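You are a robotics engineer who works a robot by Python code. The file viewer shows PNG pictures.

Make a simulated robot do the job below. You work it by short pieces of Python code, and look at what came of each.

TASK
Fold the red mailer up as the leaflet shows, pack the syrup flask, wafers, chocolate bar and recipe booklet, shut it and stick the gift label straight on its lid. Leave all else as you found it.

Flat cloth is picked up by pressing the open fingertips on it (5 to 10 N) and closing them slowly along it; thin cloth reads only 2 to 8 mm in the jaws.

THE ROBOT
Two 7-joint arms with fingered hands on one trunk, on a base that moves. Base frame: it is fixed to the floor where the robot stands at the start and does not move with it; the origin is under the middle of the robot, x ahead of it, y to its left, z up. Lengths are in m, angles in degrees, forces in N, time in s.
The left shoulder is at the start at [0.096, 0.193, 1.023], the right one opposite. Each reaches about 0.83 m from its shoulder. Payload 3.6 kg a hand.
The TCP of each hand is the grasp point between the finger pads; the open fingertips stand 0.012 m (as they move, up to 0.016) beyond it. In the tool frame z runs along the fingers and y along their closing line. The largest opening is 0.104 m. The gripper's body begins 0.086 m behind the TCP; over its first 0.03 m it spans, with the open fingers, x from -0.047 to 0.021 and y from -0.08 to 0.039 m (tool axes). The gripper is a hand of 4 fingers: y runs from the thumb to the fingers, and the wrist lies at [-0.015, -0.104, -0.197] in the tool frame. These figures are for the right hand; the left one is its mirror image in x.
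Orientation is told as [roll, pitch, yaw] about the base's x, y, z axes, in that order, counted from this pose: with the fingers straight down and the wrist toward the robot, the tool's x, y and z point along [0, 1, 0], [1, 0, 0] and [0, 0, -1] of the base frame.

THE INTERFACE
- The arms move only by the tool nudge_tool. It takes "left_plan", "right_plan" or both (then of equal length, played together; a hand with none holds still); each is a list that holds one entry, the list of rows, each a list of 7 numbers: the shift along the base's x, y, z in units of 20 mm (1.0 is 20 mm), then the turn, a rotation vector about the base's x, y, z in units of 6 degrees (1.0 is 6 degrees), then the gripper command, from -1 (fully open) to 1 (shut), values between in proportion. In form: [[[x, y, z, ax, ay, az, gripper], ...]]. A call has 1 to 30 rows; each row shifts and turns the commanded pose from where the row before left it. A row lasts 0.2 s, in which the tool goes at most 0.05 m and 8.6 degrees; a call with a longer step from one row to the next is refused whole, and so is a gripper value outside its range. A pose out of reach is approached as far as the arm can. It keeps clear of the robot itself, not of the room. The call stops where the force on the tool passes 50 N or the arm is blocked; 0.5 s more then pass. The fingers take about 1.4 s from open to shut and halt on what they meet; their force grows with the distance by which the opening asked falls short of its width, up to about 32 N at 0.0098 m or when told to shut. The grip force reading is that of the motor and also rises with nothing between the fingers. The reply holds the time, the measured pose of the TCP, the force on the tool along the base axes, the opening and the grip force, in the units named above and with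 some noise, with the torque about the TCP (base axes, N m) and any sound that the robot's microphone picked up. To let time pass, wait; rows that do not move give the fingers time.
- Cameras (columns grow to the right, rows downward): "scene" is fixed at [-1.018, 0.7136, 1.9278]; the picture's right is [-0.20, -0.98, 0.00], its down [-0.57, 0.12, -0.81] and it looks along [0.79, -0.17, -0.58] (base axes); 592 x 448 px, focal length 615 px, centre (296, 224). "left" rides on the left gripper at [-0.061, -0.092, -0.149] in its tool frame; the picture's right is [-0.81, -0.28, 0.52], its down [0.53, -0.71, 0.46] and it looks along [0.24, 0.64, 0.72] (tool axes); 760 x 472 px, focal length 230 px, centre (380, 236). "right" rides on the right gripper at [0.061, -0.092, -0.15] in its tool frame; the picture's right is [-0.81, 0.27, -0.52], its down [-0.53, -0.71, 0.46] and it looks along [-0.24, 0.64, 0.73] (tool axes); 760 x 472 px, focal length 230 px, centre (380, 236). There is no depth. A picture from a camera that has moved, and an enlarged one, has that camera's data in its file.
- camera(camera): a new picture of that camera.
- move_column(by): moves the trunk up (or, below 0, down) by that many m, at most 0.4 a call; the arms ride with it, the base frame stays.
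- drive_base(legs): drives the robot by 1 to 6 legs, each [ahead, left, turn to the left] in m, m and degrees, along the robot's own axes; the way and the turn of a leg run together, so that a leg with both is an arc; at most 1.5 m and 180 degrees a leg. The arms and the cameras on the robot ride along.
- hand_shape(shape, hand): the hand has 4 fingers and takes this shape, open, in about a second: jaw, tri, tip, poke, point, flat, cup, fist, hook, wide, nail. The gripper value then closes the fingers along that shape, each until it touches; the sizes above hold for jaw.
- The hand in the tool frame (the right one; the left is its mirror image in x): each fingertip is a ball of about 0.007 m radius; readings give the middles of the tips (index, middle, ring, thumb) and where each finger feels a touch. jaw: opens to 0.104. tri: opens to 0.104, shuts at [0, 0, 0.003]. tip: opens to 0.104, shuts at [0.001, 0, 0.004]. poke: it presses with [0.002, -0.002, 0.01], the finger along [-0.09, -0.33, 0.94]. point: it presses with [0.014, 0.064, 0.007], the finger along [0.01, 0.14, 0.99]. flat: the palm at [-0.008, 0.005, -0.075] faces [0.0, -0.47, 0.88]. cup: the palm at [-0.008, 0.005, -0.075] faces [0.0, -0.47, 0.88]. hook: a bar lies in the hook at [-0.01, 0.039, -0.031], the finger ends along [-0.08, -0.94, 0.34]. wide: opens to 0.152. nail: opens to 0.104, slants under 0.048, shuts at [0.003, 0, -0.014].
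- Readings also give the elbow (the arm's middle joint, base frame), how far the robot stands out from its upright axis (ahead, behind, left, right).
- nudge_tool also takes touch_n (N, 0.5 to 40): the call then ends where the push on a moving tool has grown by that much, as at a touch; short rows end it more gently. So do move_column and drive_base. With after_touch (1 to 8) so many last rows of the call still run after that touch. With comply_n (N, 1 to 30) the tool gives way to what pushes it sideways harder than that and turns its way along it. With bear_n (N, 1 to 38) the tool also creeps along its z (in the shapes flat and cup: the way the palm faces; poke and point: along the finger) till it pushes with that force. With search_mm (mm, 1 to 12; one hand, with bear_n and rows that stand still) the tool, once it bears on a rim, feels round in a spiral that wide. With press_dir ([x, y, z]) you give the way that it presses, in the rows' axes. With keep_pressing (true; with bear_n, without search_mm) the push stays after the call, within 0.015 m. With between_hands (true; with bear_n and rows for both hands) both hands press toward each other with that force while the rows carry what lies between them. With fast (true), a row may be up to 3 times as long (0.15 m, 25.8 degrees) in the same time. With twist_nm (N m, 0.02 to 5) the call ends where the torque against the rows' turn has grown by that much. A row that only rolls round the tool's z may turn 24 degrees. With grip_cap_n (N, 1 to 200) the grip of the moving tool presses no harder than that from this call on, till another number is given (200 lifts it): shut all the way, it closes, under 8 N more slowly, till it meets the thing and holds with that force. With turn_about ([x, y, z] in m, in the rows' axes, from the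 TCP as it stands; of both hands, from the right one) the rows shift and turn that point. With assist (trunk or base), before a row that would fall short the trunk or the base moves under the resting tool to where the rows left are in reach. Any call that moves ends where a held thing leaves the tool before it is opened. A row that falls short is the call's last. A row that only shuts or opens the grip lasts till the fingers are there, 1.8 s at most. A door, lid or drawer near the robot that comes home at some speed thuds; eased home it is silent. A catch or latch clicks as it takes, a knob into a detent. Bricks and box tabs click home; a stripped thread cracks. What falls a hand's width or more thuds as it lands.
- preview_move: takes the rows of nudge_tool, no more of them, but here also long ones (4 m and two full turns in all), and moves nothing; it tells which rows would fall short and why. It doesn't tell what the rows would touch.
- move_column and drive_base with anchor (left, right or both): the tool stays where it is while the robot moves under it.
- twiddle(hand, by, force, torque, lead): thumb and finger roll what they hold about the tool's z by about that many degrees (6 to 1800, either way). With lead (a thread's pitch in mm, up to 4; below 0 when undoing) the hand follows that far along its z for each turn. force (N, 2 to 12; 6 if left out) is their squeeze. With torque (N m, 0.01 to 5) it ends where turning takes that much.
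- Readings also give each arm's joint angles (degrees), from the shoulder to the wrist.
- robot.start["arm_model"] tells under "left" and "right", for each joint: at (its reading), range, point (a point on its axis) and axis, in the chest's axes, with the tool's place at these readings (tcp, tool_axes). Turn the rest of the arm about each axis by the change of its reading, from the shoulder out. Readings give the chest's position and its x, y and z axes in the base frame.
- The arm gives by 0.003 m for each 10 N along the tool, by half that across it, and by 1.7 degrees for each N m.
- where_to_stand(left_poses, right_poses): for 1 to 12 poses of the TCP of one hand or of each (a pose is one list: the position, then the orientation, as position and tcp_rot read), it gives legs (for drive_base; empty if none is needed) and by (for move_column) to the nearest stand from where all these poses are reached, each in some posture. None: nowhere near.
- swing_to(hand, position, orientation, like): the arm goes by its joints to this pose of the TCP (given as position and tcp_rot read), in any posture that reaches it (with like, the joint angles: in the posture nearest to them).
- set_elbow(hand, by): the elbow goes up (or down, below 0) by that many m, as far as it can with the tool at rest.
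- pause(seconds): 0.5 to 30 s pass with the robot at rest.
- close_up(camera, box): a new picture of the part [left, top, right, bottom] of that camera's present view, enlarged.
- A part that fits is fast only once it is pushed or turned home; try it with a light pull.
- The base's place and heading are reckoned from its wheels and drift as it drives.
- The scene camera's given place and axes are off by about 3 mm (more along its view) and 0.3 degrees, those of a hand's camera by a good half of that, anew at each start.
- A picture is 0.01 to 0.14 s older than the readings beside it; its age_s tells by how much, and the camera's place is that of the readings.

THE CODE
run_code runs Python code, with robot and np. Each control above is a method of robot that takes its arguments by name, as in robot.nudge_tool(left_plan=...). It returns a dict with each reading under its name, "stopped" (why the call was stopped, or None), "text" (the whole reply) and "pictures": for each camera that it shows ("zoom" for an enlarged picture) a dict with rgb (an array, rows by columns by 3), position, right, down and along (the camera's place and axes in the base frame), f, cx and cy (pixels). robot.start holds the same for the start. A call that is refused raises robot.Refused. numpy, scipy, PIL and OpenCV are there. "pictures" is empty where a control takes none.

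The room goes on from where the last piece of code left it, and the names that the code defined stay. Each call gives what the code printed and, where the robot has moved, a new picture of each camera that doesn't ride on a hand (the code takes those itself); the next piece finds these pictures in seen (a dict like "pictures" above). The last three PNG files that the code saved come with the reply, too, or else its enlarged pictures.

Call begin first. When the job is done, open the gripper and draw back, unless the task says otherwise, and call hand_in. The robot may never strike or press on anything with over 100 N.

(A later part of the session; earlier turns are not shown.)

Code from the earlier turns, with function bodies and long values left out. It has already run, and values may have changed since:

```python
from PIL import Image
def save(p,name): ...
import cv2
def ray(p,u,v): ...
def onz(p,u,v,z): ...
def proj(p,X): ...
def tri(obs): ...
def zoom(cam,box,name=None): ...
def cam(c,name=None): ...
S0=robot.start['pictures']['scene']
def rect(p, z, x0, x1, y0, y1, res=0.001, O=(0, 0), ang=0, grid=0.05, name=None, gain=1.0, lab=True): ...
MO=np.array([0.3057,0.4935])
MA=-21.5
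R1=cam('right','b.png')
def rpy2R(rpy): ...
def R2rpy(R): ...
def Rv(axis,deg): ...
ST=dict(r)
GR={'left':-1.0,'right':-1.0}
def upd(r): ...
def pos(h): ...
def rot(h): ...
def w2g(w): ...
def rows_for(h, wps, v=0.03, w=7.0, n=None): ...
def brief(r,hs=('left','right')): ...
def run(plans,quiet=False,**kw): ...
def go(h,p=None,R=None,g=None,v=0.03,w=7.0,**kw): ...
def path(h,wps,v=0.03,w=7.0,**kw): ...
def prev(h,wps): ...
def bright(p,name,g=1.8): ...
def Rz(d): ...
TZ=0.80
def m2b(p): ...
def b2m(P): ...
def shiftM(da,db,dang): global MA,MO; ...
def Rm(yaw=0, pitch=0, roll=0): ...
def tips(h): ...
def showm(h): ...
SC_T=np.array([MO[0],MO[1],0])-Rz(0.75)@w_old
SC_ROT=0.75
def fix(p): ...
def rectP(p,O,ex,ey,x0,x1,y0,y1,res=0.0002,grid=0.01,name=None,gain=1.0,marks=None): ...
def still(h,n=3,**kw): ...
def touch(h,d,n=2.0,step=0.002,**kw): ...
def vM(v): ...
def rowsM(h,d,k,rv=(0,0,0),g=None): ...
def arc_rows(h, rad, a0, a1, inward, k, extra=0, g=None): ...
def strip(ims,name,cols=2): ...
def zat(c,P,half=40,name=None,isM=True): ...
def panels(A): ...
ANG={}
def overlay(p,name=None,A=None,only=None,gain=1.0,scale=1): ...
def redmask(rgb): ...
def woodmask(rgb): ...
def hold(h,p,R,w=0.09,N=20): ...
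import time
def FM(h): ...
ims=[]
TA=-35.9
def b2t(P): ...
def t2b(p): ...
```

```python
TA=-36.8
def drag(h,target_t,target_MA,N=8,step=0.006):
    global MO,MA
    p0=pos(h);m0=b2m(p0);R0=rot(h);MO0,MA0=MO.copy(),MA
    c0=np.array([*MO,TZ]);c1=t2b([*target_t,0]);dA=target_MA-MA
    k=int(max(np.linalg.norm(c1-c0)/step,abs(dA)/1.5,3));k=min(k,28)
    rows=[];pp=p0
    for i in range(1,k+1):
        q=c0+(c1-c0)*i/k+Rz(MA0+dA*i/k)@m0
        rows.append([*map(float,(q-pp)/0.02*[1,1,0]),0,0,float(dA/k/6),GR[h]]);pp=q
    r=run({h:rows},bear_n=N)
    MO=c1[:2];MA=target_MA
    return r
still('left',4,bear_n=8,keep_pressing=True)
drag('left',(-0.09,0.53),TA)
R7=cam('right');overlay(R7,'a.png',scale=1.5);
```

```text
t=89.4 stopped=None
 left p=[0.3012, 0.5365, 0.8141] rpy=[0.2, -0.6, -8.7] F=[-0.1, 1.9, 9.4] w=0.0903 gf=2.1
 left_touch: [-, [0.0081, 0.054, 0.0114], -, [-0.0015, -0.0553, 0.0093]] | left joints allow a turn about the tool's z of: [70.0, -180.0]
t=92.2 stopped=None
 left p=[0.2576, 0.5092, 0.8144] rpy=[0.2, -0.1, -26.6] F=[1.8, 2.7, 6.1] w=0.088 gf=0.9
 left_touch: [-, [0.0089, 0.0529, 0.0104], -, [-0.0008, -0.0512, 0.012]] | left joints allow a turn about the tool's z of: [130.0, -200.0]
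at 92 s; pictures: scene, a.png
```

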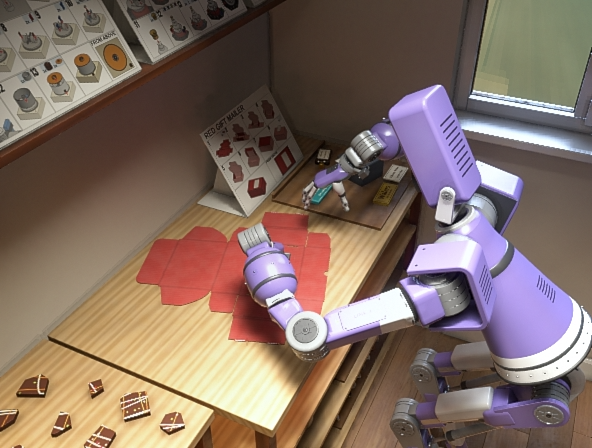

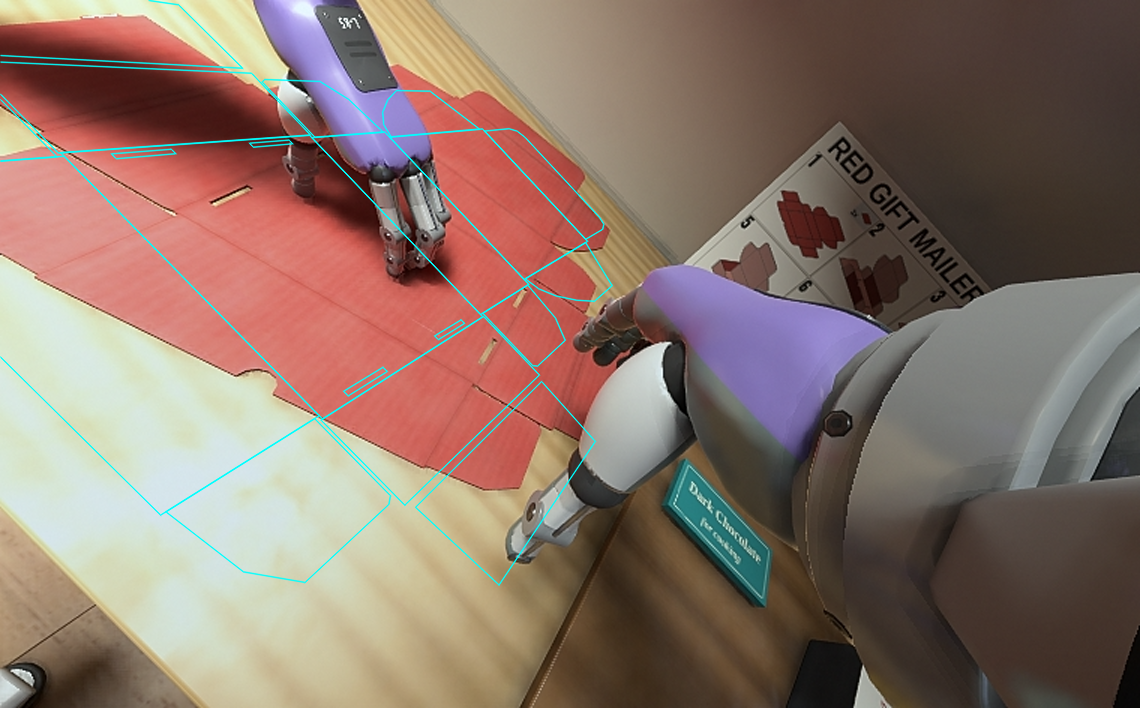

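```python
from scipy.optimize import minimize
MO=np.array([0.2999,0.5036]);MA=-18.85
def sil(p,A,dm=(0,0,0),ds=1):
    H,W=np.asarray(p['rgb']).shape[:2];m=np.zeros((H//ds,W//ds),np.uint8)
    Rr=Rz(MA+dm[2]);O=m2b([dm[0],dm[1],0])
    for k,P in panels(A).items():
        if k.startswith('slot'): continue
        n=np.cross(P[1]-P[0],P[2]-P[1]);n/=np.linalg.norm(n)
        X=np.vstack([P+n*0.0015,P-n*0.0015])@Rr.T+O
        if ((X-p['position'])@p['along']).min()<0.01: continue
        uv=((proj(p,X)/ds-0.5)*16).astype(np.int32)
        cv2.fillConvexPoly(m,cv2.convexHull(uv),255,cv2.LINE_AA,4)
    return m/255.
def fit(pics,keys=(),pose=True,apply=True,A=None,starts=None):
    global ANG
    A=dict(ANG if A is None else A)
    ms=[(redmask(p['rgb']).astype(float),woodmask(p['rgb']).astype(float)) for p in pics]
    def unpack(x):
        dm=(x[0]/1000,x[1]/1000,x[2]/4) if pose else (0,0,0);B=dict(A)
        for i,k in enumerate(keys): B[k]=A.get(k,0)+x[(3 if pose else 0)+i]
        return dm,B
    def cost(x):
        dm,B=unpack(x);c=0
        for p,(rm,wm) in zip(pics,ms):
            s=sil(p,B,dm);c+=((wm-rm)*s).sum()/rm.sum()
        return c
    n=(3 if pose else 0)+len(keys);x=np.zeros(n)
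    for st in(20,6,2):
        res=minimize(cost,x,method='Nelder-Mead',options=dict(initial_simplex=np.vstack([x,x+np.eye(n)*st]),xatol=0.2,fatol=1e-5,maxfev=150*n));x=res.x
    dm,B=unpack(x);print('fit',np.round(dm,4),{k:round(B[k],1) for k in keys},round(res.fun/len(pics),3))
    if apply: shiftM(*dm);ANG=B
    return dm,B
go('left',pos('left')+[0,0,0.10],quiet=True)
upd(robot.hand_shape(shape='flat',hand='left'));GR['left']=-1
upd(robot.hand_shape(shape='flat',hand='right'));GR['right']=-1
print(ST['left_fingertips'],ST['right_fingertips'])
L3=cam('left');R7=cam('right')
t0=time.time();fit([L3,R7]);print(time.time()-t0)
strip([overlay(L3),overlay(R7)],'a.png')
```

```text
[[-0.0123, 0.096, -0.0246], [0.0112, 0.1065, -0.0194], [0.0332, 0.0987, -0.0242], [-0.0418, 0.0565, -0.0463]] [[0.0116, 0.0939, -0.0225], [-0.0099, 0.1025, -0.0145], [-0.0322, 0.0925, -0.0192], [0.0472, 0.0503, -0.0444]]
fit [0.0002 0.0024 0.7173] {} -0.913
1.5555419921875
at 97 s; pictures: scene, a.png
```

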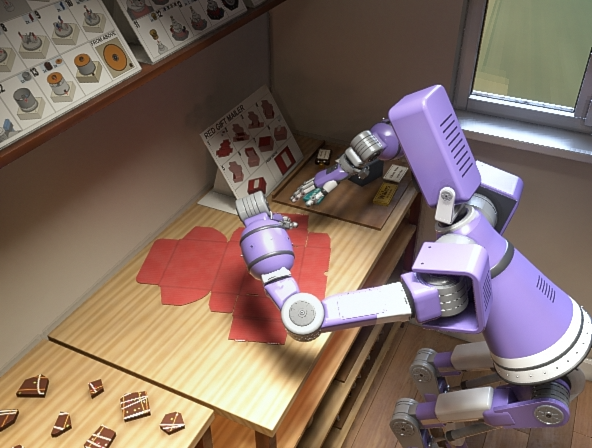

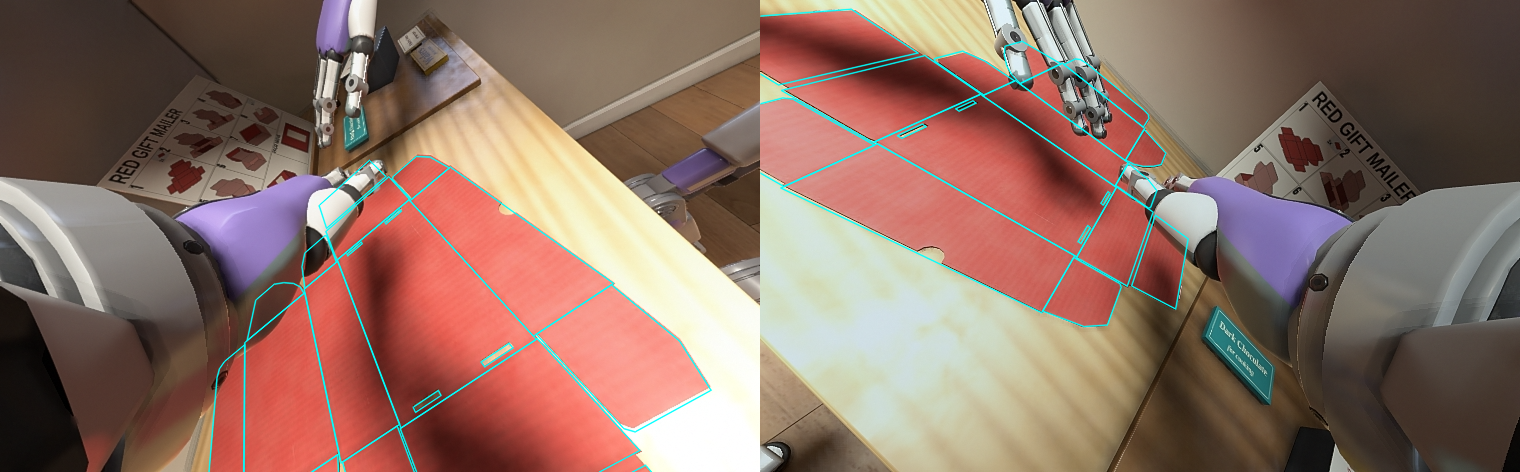

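```python
def at(P,R,tip): return m2b(P)-R@np.asarray(tip,float)
def both(wl,wr,v=0.03,w=7.0,**kw):
    nl=[len(rows_for('left',wl[:i+1],v,w)) for i in range(len(wl))];nr=[len(rows_for('right',wr[:i+1],v,w)) for i in range(len(wr))]
    n=np.maximum(np.diff([0]+nl),np.diff([0]+nr))
    return run({'left':rows_for('left',wl,n=n),'right':rows_for('right',wr,n=n)},**kw)
tl=np.array(ST['left_fingertips'][1]);tr=np.array(ST['right_fingertips'][1])
Rl=Rm(-25,5);Rr=Rm(0,5)
go('right',at([0.14,0.06,0.06],Rr,tr),Rr)
go('left',at([-0.12,0.06,0.06],Rl,tl),Rl)
both([(at([-0.12,0.06,0.016],Rl,tl),Rl,None)],[(at([0.14,0.06,0.016],Rr,tr),Rr,None)])
r=run({'left':rowsM('left',[0,0,0],5),'right':rowsM('right',[0,0,0],5)},bear_n=3,press_dir=[0,0,-1])
showm('left');showm('right')
```

```text
t=99.5 stopped=None
 right p=[0.4121, 0.4251, 0.8377] rpy=[0.4, -4.4, 71.5] F=[-1.1, -0.3, 0.5] w=0.0963 gf=0.0
 right joints allow a turn about the tool's z of: [320.0, -30.0]
t=102.2 stopped=None
 left p=[0.1413, 0.5155, 0.8311] rpy=[-0.2, -4.9, 47.2] F=[0.0, 0.6, 0.8] w=0.096 gf=0.0
 left joints allow a turn about the tool's z of: [220.0, -100.0]
t=103.2 stopped=None
 left p=[0.1423, 0.5162, 0.7884] rpy=[0.2, -5.2, 46.4] F=[-0.1, -0.2, -0.4] w=0.096 gf=0.1
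 right p=[0.4115, 0.4257, 0.7938] rpy=[-0.2, -5.4, 72.1] F=[0.3, 0.2, 0.1] w=0.0963 gf=0.0
 left joints allow a turn about the tool's z of: [220.0, -100.0] | right joints allow a turn about the tool's z of: [320.0, -30.0]
t=104.5 stopped=None
 left p=[0.1419, 0.5166, 0.782] rpy=[0.1, -5.2, 46.4] F=[0.6, 0.4, -0.3] w=0.096 gf=0.1
 right p=[0.4108, 0.4263, 0.7886] rpy=[-0.2, -5.4, 72.1] F=[0.6, 0.9, 0.7] w=0.0963 gf=0.1
 left joints allow a turn about the tool's z of: [230.0, -100.0] | right joints allow a turn about the tool's z of: [310.0, -30.0]
left M pos [-0.1544 -0.0392 -0.018 ] tips
 [[-0.1031  0.0398  0.0152]
 [-0.1196  0.0598  0.011 ]
 [-0.143   0.0618  0.0151]
 [-0.0957 -0.0084  0.0335]]
right M pos [ 0.1292 -0.0413 -0.0114] tips
 [[0.1166 0.0523 0.0227]
 [0.1392 0.0629 0.018 ]
 [0.1618 0.054  0.0214]
 [0.0883 0.01   0.0408]]
at 104 s; pictures: scene
```

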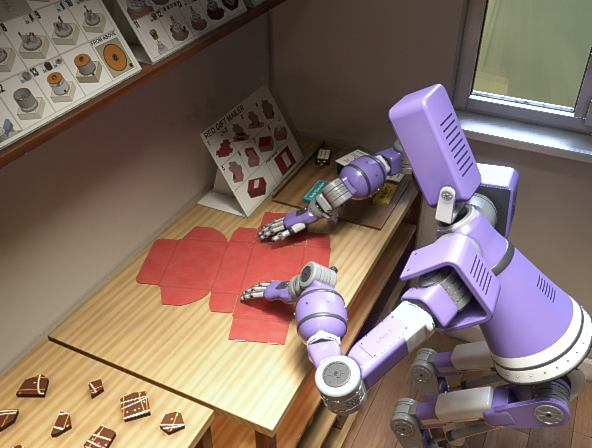

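```python
go('right',pos('right')+[0,0,-0.007],quiet=True)
r=run({'left':rowsM('left',[0,0,0],8),'right':rowsM('right',[0,0,0],8)},bear_n=4,press_dir=[0,0,-1])
def drag2(target_t,target_MA,N=4,step=0.006):
    global MO,MA
    MA0=MA;c0=np.array([*MO,TZ]);c1=t2b([*target_t,0]);dA=target_MA-MA
    k=int(max(np.linalg.norm(c1-c0)/step,abs(dA)/1.5,3));k=min(k,28)
    pl={}
    for h in('left','right'):
        p0=pos(h);m0=b2m(p0);rows=[];pp=p0
        for i in range(1,k+1):
            q=c0+(c1-c0)*i/k+Rz(MA0+dA*i/k)@m0
            rows.append([*map(float,(q-pp)/0.02*[1,1,0]),0,0,float(dA/k/6),GR[h]]);pp=q
        pl[h]=rows
    r=run(pl,bear_n=N,press_dir=[0,0,-1])
    MO=c1[:2];MA=target_MA
    return r
print(b2t(m2b([0,0,0])),MA)
drag2((-0.08,0.55),-26)
L3=cam('left');R7=cam('right');fit([L3,R7])
strip([overlay(L3),overlay(R7)],'a.png')
```

```text
t=107.4 stopped=None
 left p=[0.141, 0.5169, 0.776] rpy=[0.1, -5.7, 46.5] F=[0.7, 0.4, 3.9] w=0.096 gf=0.1
 right p=[0.4107, 0.4268, 0.7764] rpy=[-0.3, -5.9, 72.1] F=[0.5, -0.1, 3.2] w=0.0963 gf=0.2
 left_touch: [-, [0.0106, 0.107, -0.0157], -, -] | right_touch: [-, [-0.0113, 0.1064, -0.0162], -, -] | left joints allow a turn about the tool's z of: [230.0, -100.0] | right joints allow a turn about the tool's z of: [320.0, -30.0]
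[-0.0621  0.5852 -0.    ] -18.13268981160052
t=109.1 stopped=None
 left p=[0.1108, 0.5206, 0.7772] rpy=[0.1, -6.0, 38.4] F=[0.2, -1.5, 6.2] w=0.096 gf=0.2
 right p=[0.3657, 0.3953, 0.7761] rpy=[-0.3, -6.1, 64.0] F=[1.1, 1.2, 3.6] w=0.0963 gf=0.0
 left_touch: [-, [0.01, 0.1058, -0.0148], -, -] | right_touch: [-, [-0.0112, 0.1064, -0.0167], -, -] | left joints allow a turn about the tool's z of: [220.0, -110.0] | right joints allow a turn about the tool's z of: [300.0, -50.0]
fit [0.0141 0.0188 4.6908] {} -0.932
at 109 s; pictures: scene, a.png
```

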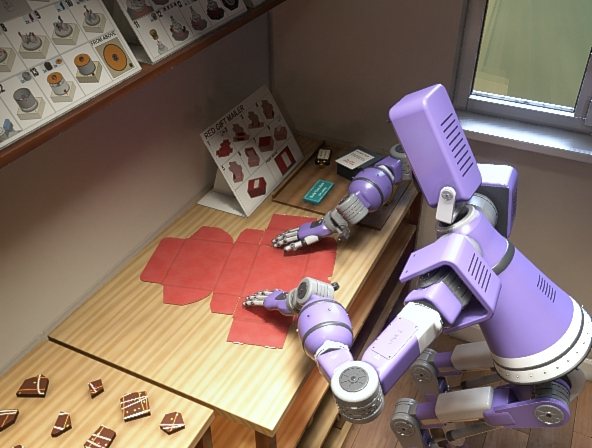

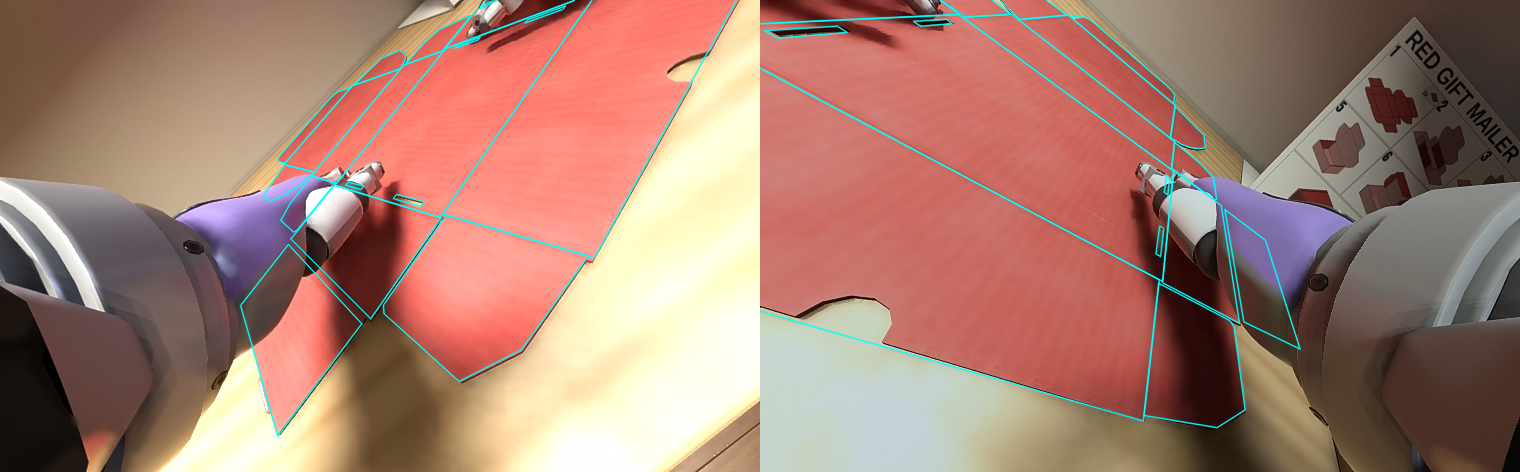

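```python
both([(pos('left')+[0,0,0.07],None,None)],[(pos('right')+[0,0,0.07],None,None)],quiet=True)
for h in('left','right'):
    upd(robot.hand_shape(shape='poke',hand=h));GR[h]=-1
still('left',3,quiet=True)
print(ST['left_fingertips'],ST['right_fingertips'])
print(b2t(m2b([0,0,0])),MA)
tl=np.array(ST['left_fingertips'][0]);tr=np.array(ST['right_fingertips'][0])
Rl=Rm(-15,15);Rr=Rm(0,15)
both([(at([-0.22,0.095,0.05],Rl,tl),Rl,None)],[(at([0.22,0.095,0.05],Rr,tr),Rr,None)])
showm('left');showm('right')
L3=cam('left');R7=cam('right');fit([L3,R7])
strip([overlay(L3),overlay(R7)],'a.png')
```

```text
[[-0.0019, 0.0008, 0.003], [0.0089, -0.0041, -0.0466], [0.0253, -0.0071, -0.0553], [-0.006, -0.0033, -0.0413]] [[0.002, 0.0008, 0.0028], [-0.0085, -0.004, -0.0471], [-0.0254, -0.0073, -0.0554], [0.0061, -0.003, -0.041]]
[-0.0697  0.5711 -0.    ] -21.309202098400938
t=114.6 stopped=None
 left p=[0.1144, 0.6673, 0.8538] rpy=[-0.1, -14.9, 53.7] F=[0.8, -0.7, 0.0] w=0.0002 gf=0.0
 right p=[0.5292, 0.5046, 0.8529] rpy=[0.1, -14.6, 68.7] F=[-0.7, 0.8, 0.2] w=0.0002 gf=0.0
 left joints allow a turn about the tool's z of: [190.0, -140.0] | right joints allow a turn about the tool's z of: [110.0, -20.0]
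left M pos [-0.2213  0.0943  0.0538] tips
 [[-0.2191  0.0953  0.0511]
 [-0.2341  0.0812  0.0978]
 [-0.2513  0.0805  0.1054]
 [-0.2192  0.0794  0.0929]]
right M pos [0.2243 0.0935 0.0529] tips
 [[0.2222 0.095  0.0504]
 [0.2328 0.0777 0.0975]
 [0.2498 0.0725 0.1046]
 [0.2182 0.0802 0.0918]]
fit [-0.0124 -0.0094 -2.0302] {} -0.729
at 115 s; pictures: scene, a.png
```

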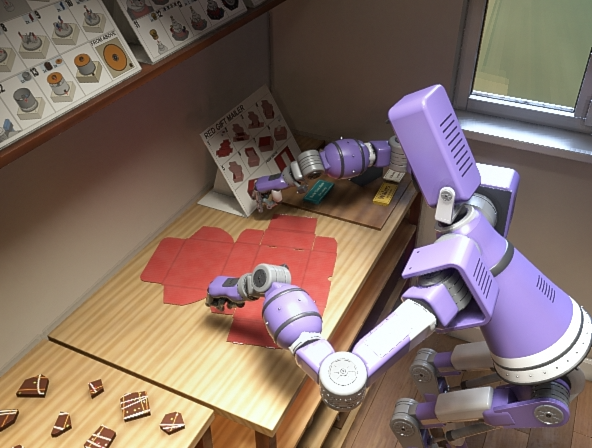

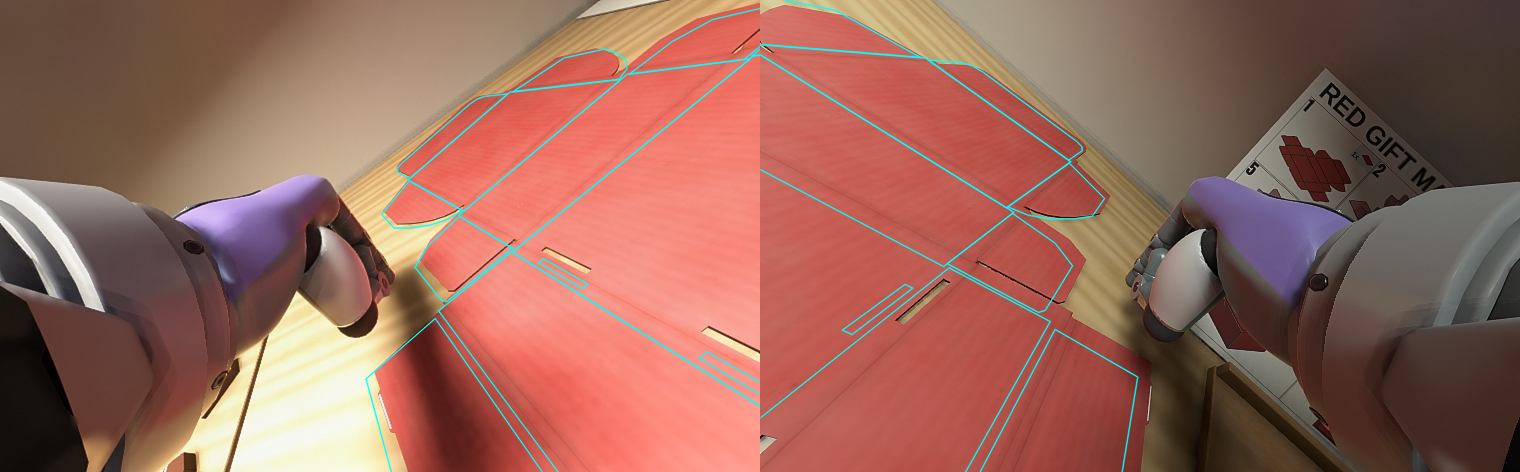

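```python
MA=-21.3092;MO=t2b([-0.0697,0.5711,0])[:2]
def redmask(rgb):
    x=cv2.GaussianBlur(np.asarray(rgb).astype(np.float32),(0,0),0.6);R,G,B=x[...,0],x[...,1],x[...,2]
    return (R-G>0.30*R)&(R-G>18)&(G-B<0.22*(R-G))&(B-G<0.3*(R-G))
def woodmask(rgb):
    x=cv2.GaussianBlur(np.asarray(rgb).astype(np.float32),(0,0),0.6);R,G,B=x[...,0],x[...,1],x[...,2]
    return ~redmask(rgb)&(((G-B>0.45*(R-G))&(G-B>14)&(R>=G-12))|(np.minimum(np.minimum(R,G),B)>205))
def mview(p):
    im=np.asarray(p['rgb']).astype(np.uint8)//2;im[redmask(p['rgb'])]=(255,0,0);im[woodmask(p['rgb'])]=(0,200,0);return im
strip([mview(L3),mview(R7),overlay(L3),overlay(R7)],'a.png')
fit([L3,R7],apply=False);
```

```text
fit [-0.0131 -0.0109 -2.2114] {} -0.792
at 115 s; pictures: a.png
```

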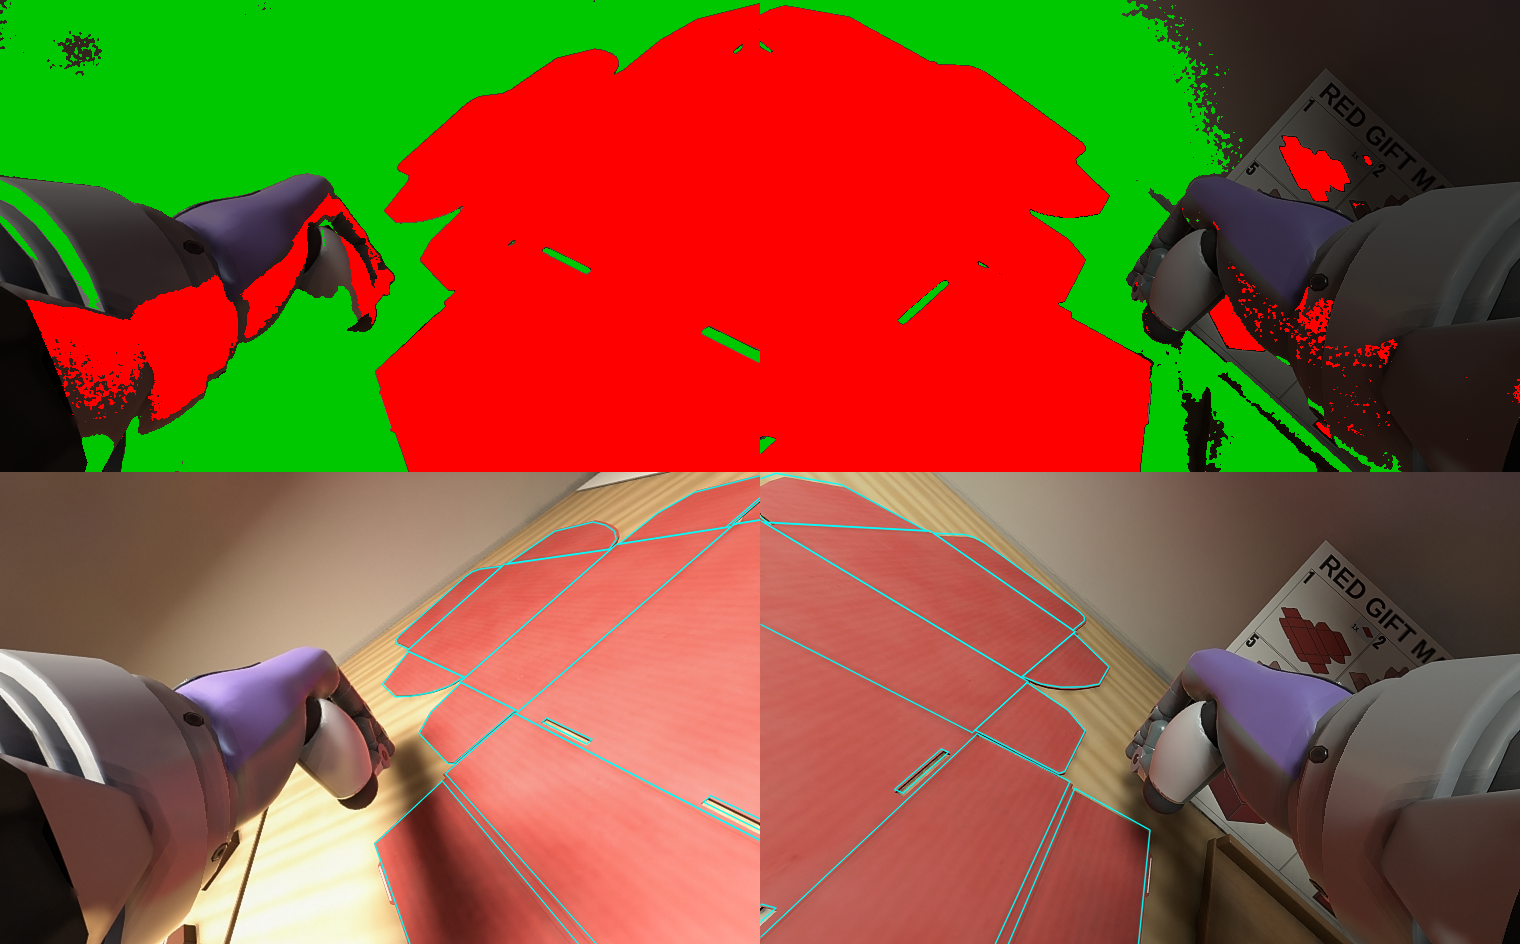

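```python
def clipP(p,X,near=0.03):
    d=(X-p['position'])@p['along']-near;out=[]
    for i in range(len(X)):
        j=(i+1)%len(X)
        if d[i]>=0: out.append(X[i])
        if d[i]*d[j]<0: out.append(X[i]+(X[j]-X[i])*d[i]/(d[i]-d[j]))
    return np.array(out)
def sil(p,A,dm=(0,0,0),ds=1):
    H,W=np.asarray(p['rgb']).shape[:2];m=np.zeros((H//ds,W//ds),np.uint8)
    Rr=Rz(MA+dm[2]);O=m2b([dm[0],dm[1],0])
    for k,P in panels(A).items():
        if k.startswith('slot'): continue
        n=np.cross(P[1]-P[0],P[2]-P[1]);n/=np.linalg.norm(n)
        X=[clipP(p,(P+s*n*0.0012)@Rr.T+O) for s in(1,-1)];X=[x for x in X if len(x)]
        if not X: continue
        uv=((proj(p,np.vstack(X))/ds-0.5)*16).astype(np.int32)
        cv2.fillConvexPoly(m,cv2.convexHull(uv),255,cv2.LINE_8,4)
    return m/255.
def overlay(p,name=None,A=None,only=None,gain=1.0,scale=1):
    im=np.clip(np.asarray(p['rgb']).astype(float)*gain,0,255).astype(np.uint8).copy()
    if scale!=1: im=cv2.resize(im,None,fx=scale,fy=scale,interpolation=cv2.INTER_CUBIC)
    for k,P in panels(ANG if A is None else A).items():
        if only and k not in only: continue
        X=clipP(p,np.array([m2b(q) for q in P]))
        if len(X)<2: continue
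        uv=(proj(p,X)*scale-0.5)*16
        cv2.polylines(im,[np.round(uv).astype(np.int32)],True,(0,255,255),1,cv2.LINE_AA,4)
    if name: Image.fromarray(im).save(name)
    return im
fit([L3,R7])
both([(at([-0.22,0.095,0.014],Rl,tl),Rl,None)],[(at([0.22,0.095,0.014],Rr,tr),Rr,None)],quiet=True)
r=run({'left':rowsM('left',[0,0,0],10),'right':rowsM('right',[0,0,0],10)},bear_n=2,press_dir=[0,0,-1]);showm('left');showm('right')
r=run({'left':rowsM('left',[0,-0.02,0],6),'right':rowsM('right',[0,-0.05,0],6)},bear_n=2,press_dir=[0,0,-1])
L3=cam('left');R7=cam('right');fit([L3,R7]);showm('left');showm('right')
strip([overlay(L3),overlay(R7)],'a.png')
```

```text
fit [ 0.0003 -0.0021 -0.3166] {} -0.894
t=118.0 stopped=None
 left p=[0.1133, 0.6651, 0.81] rpy=[-0.1, -15.0, 53.7] F=[0.2, -0.5, 2.1] w=0.0002 gf=0.1
 right p=[0.5258, 0.5021, 0.8099] rpy=[0.2, -15.5, 68.6] F=[0.1, 0.2, 1.1] w=0.0002 gf=0.1
 left_touch: [[-0.0048, 0.0039, 0.0112], -, -, -] | right_touch: [[0.0046, 0.0043, 0.0111], -, -, -] | left joints allow a turn about the tool's z of: [190.0, -140.0] | right joints allow a turn about the tool's z of: [120.0, -20.0]
left M pos [-0.2223  0.0927  0.01  ] tips
 [[-0.2201  0.0938  0.0073]
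 [-0.235   0.0795  0.0539]
 [-0.2522  0.0787  0.0615]
 [-0.2201  0.0778  0.049 ]]
right M pos [0.2212 0.0932 0.0099] tips
 [[0.2192 0.0948 0.0074]
 [0.23   0.0768 0.0542]
 [0.2469 0.0715 0.0612]
 [0.2153 0.0794 0.0486]]
t=119.7 stopped=None
 left p=[0.1064, 0.6476, 0.8098] rpy=[0.0, -14.9, 53.7] F=[0.5, -0.1, 0.4] w=0.0002 gf=0.1
 right p=[0.5074, 0.4564, 0.8101] rpy=[0.2, -15.4, 68.6] F=[-0.3, 0.7, 1.7] w=0.0002 gf=0.0
 right_touch: [[0.0038, -0.0006, 0.0095], -, -, -] | left joints allow a turn about the tool's z of: [200.0, -130.0] | right joints allow a turn about the tool's z of: [160.0, -20.0]
fit [-0.0054 -0.0211 -3.547 ] {} -0.893
left M pos [-0.2223  0.0815  0.0098] tips
 [[-0.2195  0.0793  0.0078]
 [-0.2341  0.0676  0.0538]
 [-0.2512  0.0657  0.0614]
 [-0.2188  0.0665  0.0488]]
right M pos [0.2219 0.079  0.0101] tips
 [[0.2194 0.0794 0.0074]
 [0.2317 0.0633 0.0544]
 [0.2489 0.059  0.0615]
 [0.2169 0.0649 0.0489]]
at 120 s; pictures: scene, a.png
```

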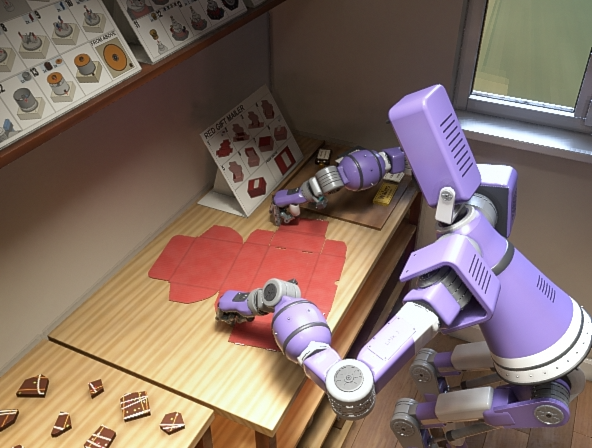

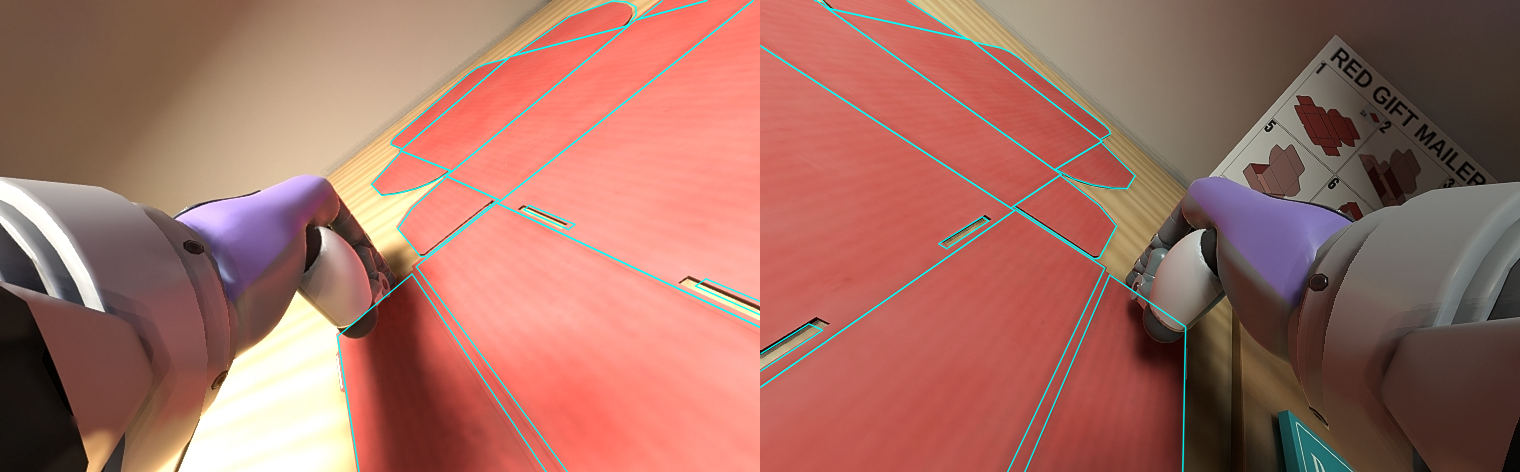

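```python
print(b2t(m2b([0,0,0])),MA)
drag2((-0.095,0.49),TA,N=2)
L3=cam('left');R7=cam('right');fit([L3,R7]);showm('left');showm('right')
print(b2t(m2b([0,0,0])),MA)
strip([overlay(L3),overlay(R7)],'a.png')
```

```text
[-0.0686  0.5473 -0.    ] -25.17275675888092
t=122.2 stopped=None
 left p=[0.0881, 0.6476, 0.8092] rpy=[0.0, -15.3, 42.2] F=[-0.6, 0.5, 0.8] w=0.0002 gf=0.0
 right p=[0.4439, 0.3777, 0.8093] rpy=[-0.2, -15.5, 57.2] F=[-0.7, -0.5, 3.4] w=0.0002 gf=0.0
 left_touch: [[-0.0041, -0.007, 0.0051], -, -, -] | right_touch: [[0.005, 0.0039, 0.0117], -, -, -] | left joints allow a turn about the tool's z of: [190.0, -140.0] | right joints allow a turn about the tool's z of: [300.0, -50.0]
fit [0.005  0.0014 0.2046] {} -0.913
left M pos [-0.2271  0.0807  0.0092] tips
 [[-0.2242  0.0785  0.0072]
 [-0.2389  0.0665  0.0531]
 [-0.256   0.0646  0.0607]
 [-0.2237  0.0655  0.0481]]
right M pos [0.2195 0.0761 0.0093] tips
 [[0.2168 0.0773 0.0073]
 [0.2289 0.0603 0.0536]
 [0.2461 0.056  0.0608]
 [0.214  0.0612 0.0479]]
[-0.09    0.4914 -0.    ] -36.59536801162475
at 122 s; pictures: scene, a.png
```

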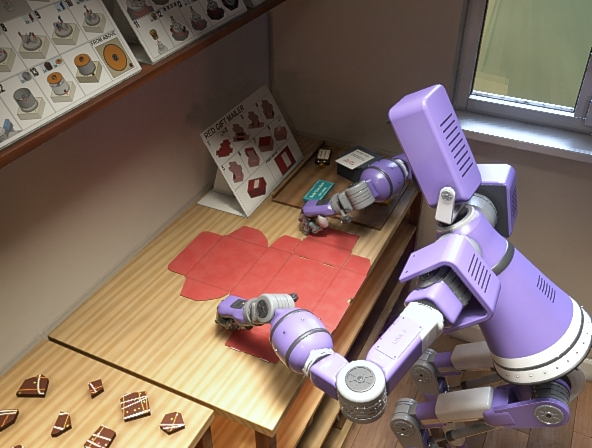

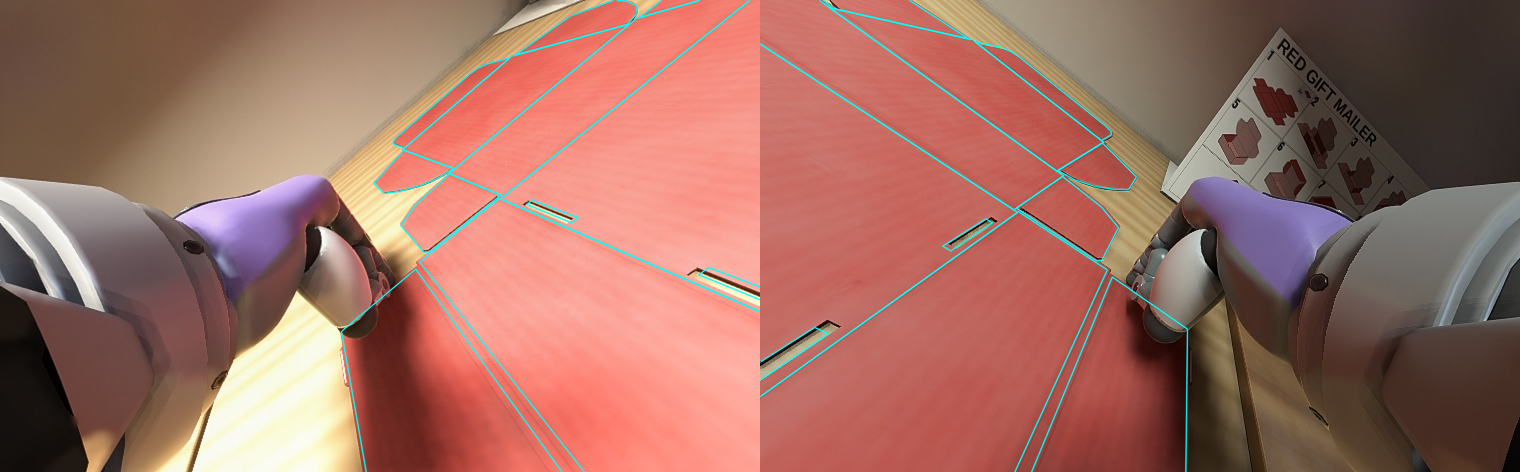

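```python
drag2((-0.105,0.39),TA,N=2)
both([(pos('left')+vM([0,0.004,0.005]),None,None),(pos('left')+vM([0,0.004,0.16]),None,None)],[(pos('right')+vM([0,0.004,0.005]),None,None),(pos('right')+vM([0,0.004,0.16]),None,None)],quiet=True)
L3=cam('left');R7=cam('right');fit([L3,R7])
print(b2t(m2b([0,0,0])),MA)
r=upd(robot.drive_base(legs=[[-0.16,0.10,0]]));brief(r);print(r['robot x, y, heading'])
L3=cam('left');R7=cam('right');fit([L3,R7]);print(b2t(m2b([0,0,0])),MA)
strip([overlay(L3),overlay(R7)],'a.png')
```

```text
t=125.7 stopped=None
 left p=[0.0257, 0.5858, 0.8089] rpy=[0.1, -15.4, 42.1] F=[1.3, -0.2, 2.7] w=0.0002 gf=0.1
 right p=[0.3823, 0.3171, 0.8077] rpy=[-0.3, -15.4, 57.2] F=[0.5, 0.5, 1.9] w=0.0002 gf=0.1
 left_touch: [[-0.0053, 0.0016, 0.0102], -, -, -] | right_touch: [[0.0044, 0.0007, 0.0092], -, -, -] | right hand out of reach, approached as far as the arm can: row 15 (row 15: joint 4 at its end (1 is at the shoulder); short by 0.003 m and 0.0 degrees) | left joints allow a turn about the tool's z of: [0.0, -130.0] | right joints allow a turn about the tool's z of: [290.0, -60.0]
fit [ 0.004   0.0152 -0.3629] {} -0.858
[-0.101   0.4052 -0.    ] -37.16285456056151
t=128.9 stopped=None
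 left p=[-0.1426, 0.5175, 0.8655] rpy=[0.0, -15.2, 42.0] F=[-0.6, -0.3, -0.3] w=0.0002 gf=0.1
 right p=[0.212, 0.2507, 0.848] rpy=[-0.2, -15.2, 56.9] F=[-0.6, -0.2, 0.7] w=0.0002 gf=0.0
[-0.1727, -0.0713, 54.4]
fit [ 0.0018  0.0047 -0.4334] {} -0.93
[-0.0992  0.4099 -0.    ] -37.596273429905594
at 129 s; pictures: scene, a.png
```

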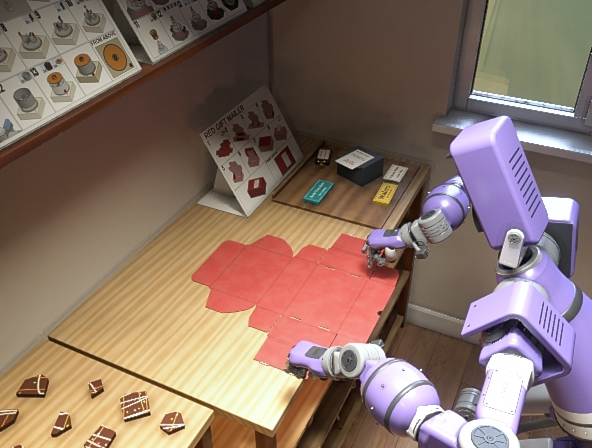

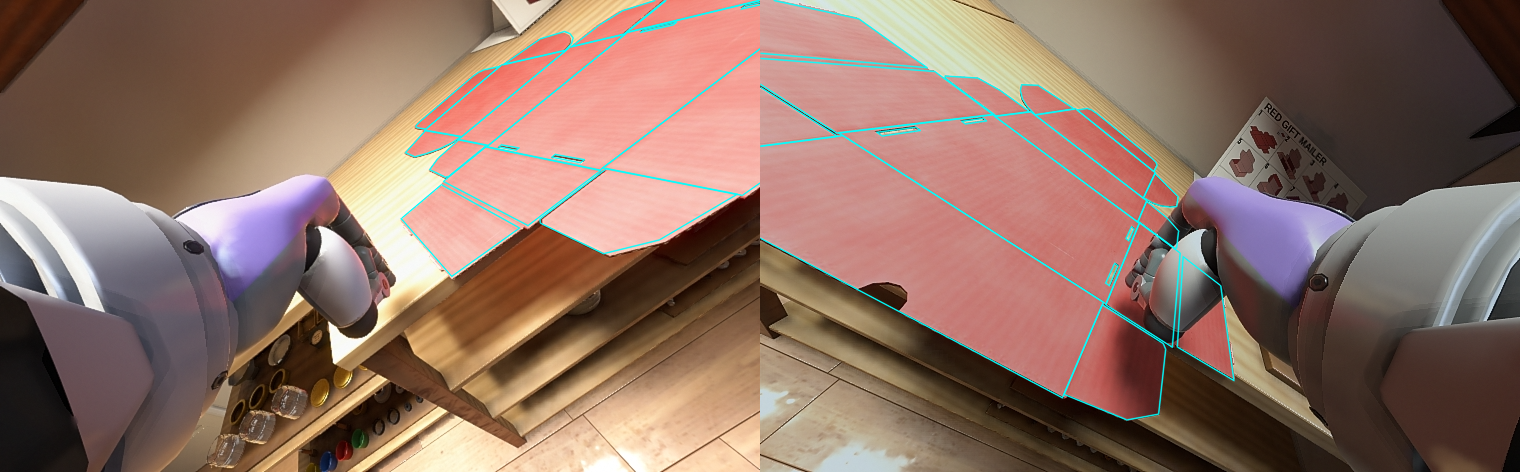

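```python
def brief(r,hs=('left','right')):
    s='t=%.1f stopped=%s'%(r.get('time',-1),r.get('stopped'))
    for h in hs:
        s+='\n %s M=%s rpy=%s FM=%s w=%s gf=%s'%(h,b2m(r[h+'_position']),r[h+'_tcp_rot'],np.round(Rz(-MA)@np.array(r[h+'_wrist_force']),1),r[h+'_grip_width'],r[h+'_gripper_force'])
    ex=extra(r,True)
    if ex: s+='\n '+' | '.join(ex)
    print(s)
def extra(r,tch=False):
    known=('time','left_','right_','trunk travel','robot x','stands out','chest','left joints allow','right joints allow')
    return [l for l in r['text'].split('\n') if l.strip() and (not l.startswith(known) or (tch and '_touch' in l))]
def run(plans,quiet=False,**kw):
    N=max(len(v) for v in plans.values())
    for h in plans:
        while len(plans[h])<N: plans[h].append([0,0,0,0,0,0,plans[h][-1][6]])
    for i in range(0,N,30):
        a={h+'_plan':[plans[h][i:i+30]] for h in plans}
        r=upd(robot.nudge_tool(**a,**kw))
        for h in plans: GR[h]=plans[h][min(i+29,N-1)][6]
        if r['stopped'] or (extra(r) and i+30<N and 'short' in r['text']): break
    if not quiet or r['stopped'] or extra(r): brief(r,tuple(plans))
    return r
both([(m2b([-0.2,-0.05,0.16]),Rm(-20,0),None)],[(m2b([0.2,-0.05,0.16]),Rm(20,0),None)])
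L3=cam('left');R7=cam('right');fit([L3,R7],keys=['f']);print(b2t(m2b([0,0,0])),MA)
S1=zoom('scene',[170,220,420,400])
def calib_scene(pz):
    global SC_ROT,SC_T
    dm,_=fit([fix(pz)],apply=False)
    # the scene sees the mailer at dm: shift the scene by the inverse
    c0=m2b([0,0,0]);c1=m2b([dm[0],dm[1],0]);Rr=Rz(-dm[2])
    SC_T=Rr@(SC_T-c1)+c0;SC_ROT-=dm[2];print(SC_ROT,SC_T)
calib_scene(S1)
strip([overlay(L3),overlay(R7),overlay(fix(S1))],'a.png')
rect(fix(S1),0.80,-0.35,0.35,-0.2,0.2,res=0.0007,O=MO,ang=MA,grid=0.05,name='b.png');
```

```text
t=130.6 stopped=None
 left M=[-0.2006 -0.0494  0.1604] rpy=[0.5, 0.0, 32.4] FM=[ 0.2  0.  -0.4] w=0.0002 gf=0.0
 right M=[ 0.2001 -0.0499  0.1594] rpy=[0.2, 0.1, 72.8] FM=[-0.3 -0.6 -1.6] w=0.0002 gf=0.1
fit [ 0.0004 -0.0001  0.343 ] {'f': np.float64(-2.6)} -0.95
[-0.0988  0.4097 -0.    ] -37.25323168603739
fit [-0.001  -0.0048  0.4687] {} -0.833
0.28132788152869337 [-0.      0.0071  0.    ]
at 131 s; pictures: scene, a.png, b.png
```

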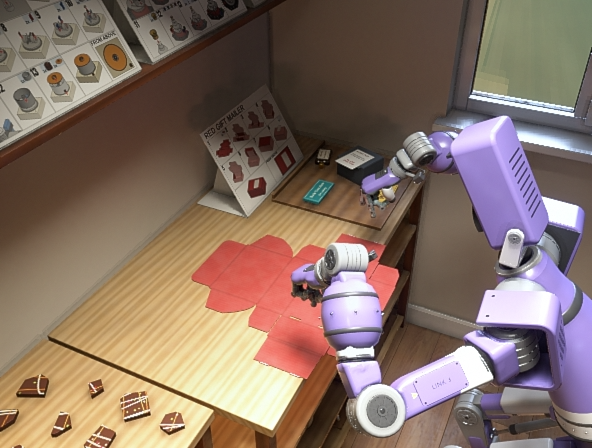

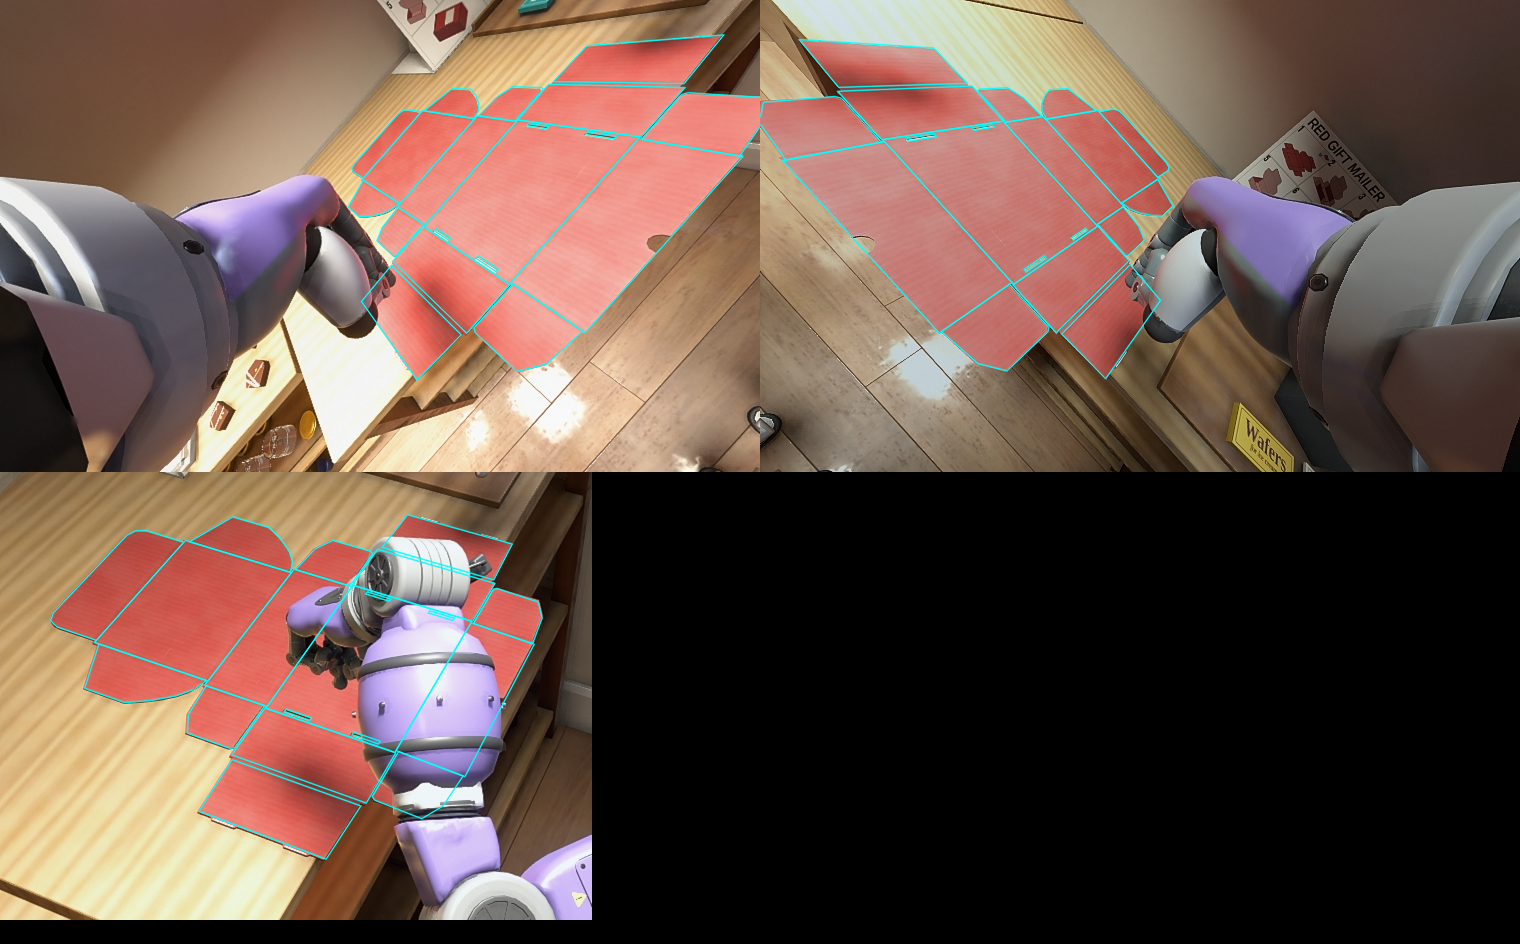

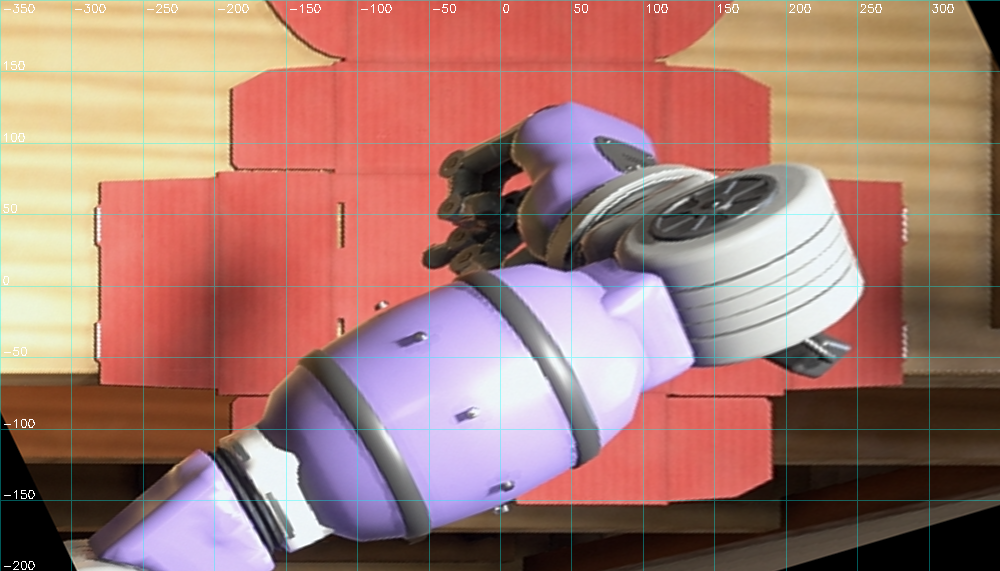

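```python
upd(robot.hand_shape(shape='jaw',hand='left'));GR['left']=-1
upd(robot.hand_shape(shape='nail',hand='right'));GR['right']=-1
go('right',g=w2g(0.046),quiet=True);still('right',2,quiet=True)
th=np.array(ST['right_fingertips'][3]);print(ST['right_fingertips'])
def hold(h,p,R,w=0.09,N=12,zs=0.06):
    go(h,m2b([p[0],p[1],max(zs,b2m(pos(h))[2])]),R,g=w2g(w),quiet=True)
    still(h,2,quiet=True)
    tz=max(np.array(ST[h+'_fingertips'])@(-R[2]))
    go(h,m2b([p[0],p[1],0.003+0.0075+tz+0.004]),R,quiet=True)
    r=still(h,6,bear_n=N,keep_pressing=True,press_dir=[0,0,-1])
    return r
hold('left',[-0.055,0.035],Rm(-70),0.07,12);showm('left')
Rr=Rm(0,30)
prev('right',[(at([0.06,-0.175,0.06],Rr,th),Rr,None),(at([0.06,-0.175,-0.016],Rr,th),Rr,None),(at([0.06,-0.145,-0.016],Rr,th),Rr,None),(at([0.06,-0.12,0.06],Rr,th),Rr,None),(at([0.06,-0.02,0.05],Rr,th),Rr,None)]);
```

```text
[[0.0011, 0.0297, -0.0139], [-0.0085, -0.004, -0.0471], [-0.0254, -0.0073, -0.0554], [0.0003, -0.0308, -0.0157]]
t=140.3 stopped=None
 left M=[-0.0543  0.0355  0.0143] rpy=[0.1, -0.3, -17.3] FM=[-1.4 -0.6 12.8] w=0.0742 gf=7.3
 left_touch: [[-0.0095, 0.0458, 0.0123], [0.0086, 0.0416, 0.0119], -, [-0.0037, -0.0483, 0.0124]]
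left M pos [-0.0543  0.0355  0.0143] tips
 [[-0.0125  0.0449  0.0097]
 [-0.0194  0.0599  0.0106]
 [-0.0235  0.0758  0.0151]
 [-0.0947  0.0214  0.0104]]
right hand would fall short: row 3, 4, 5, 6, 7 (row 3: joint 4 at its end (1 is at the shoulder); short by 0.028 m and 5.0 degrees; another posture of the arm reaches the last pose; with assist the robot looks for a place from which the rows are in reach)
right fingertips at the last pose, as now bent (base frame): [[0.234, 0.378, 0.879], [0.214, 0.336, 0.89], [0.223, 0.321, 0.896], [0.202, 0.336, 0.849]]
at 140 s; pictures: scene
```

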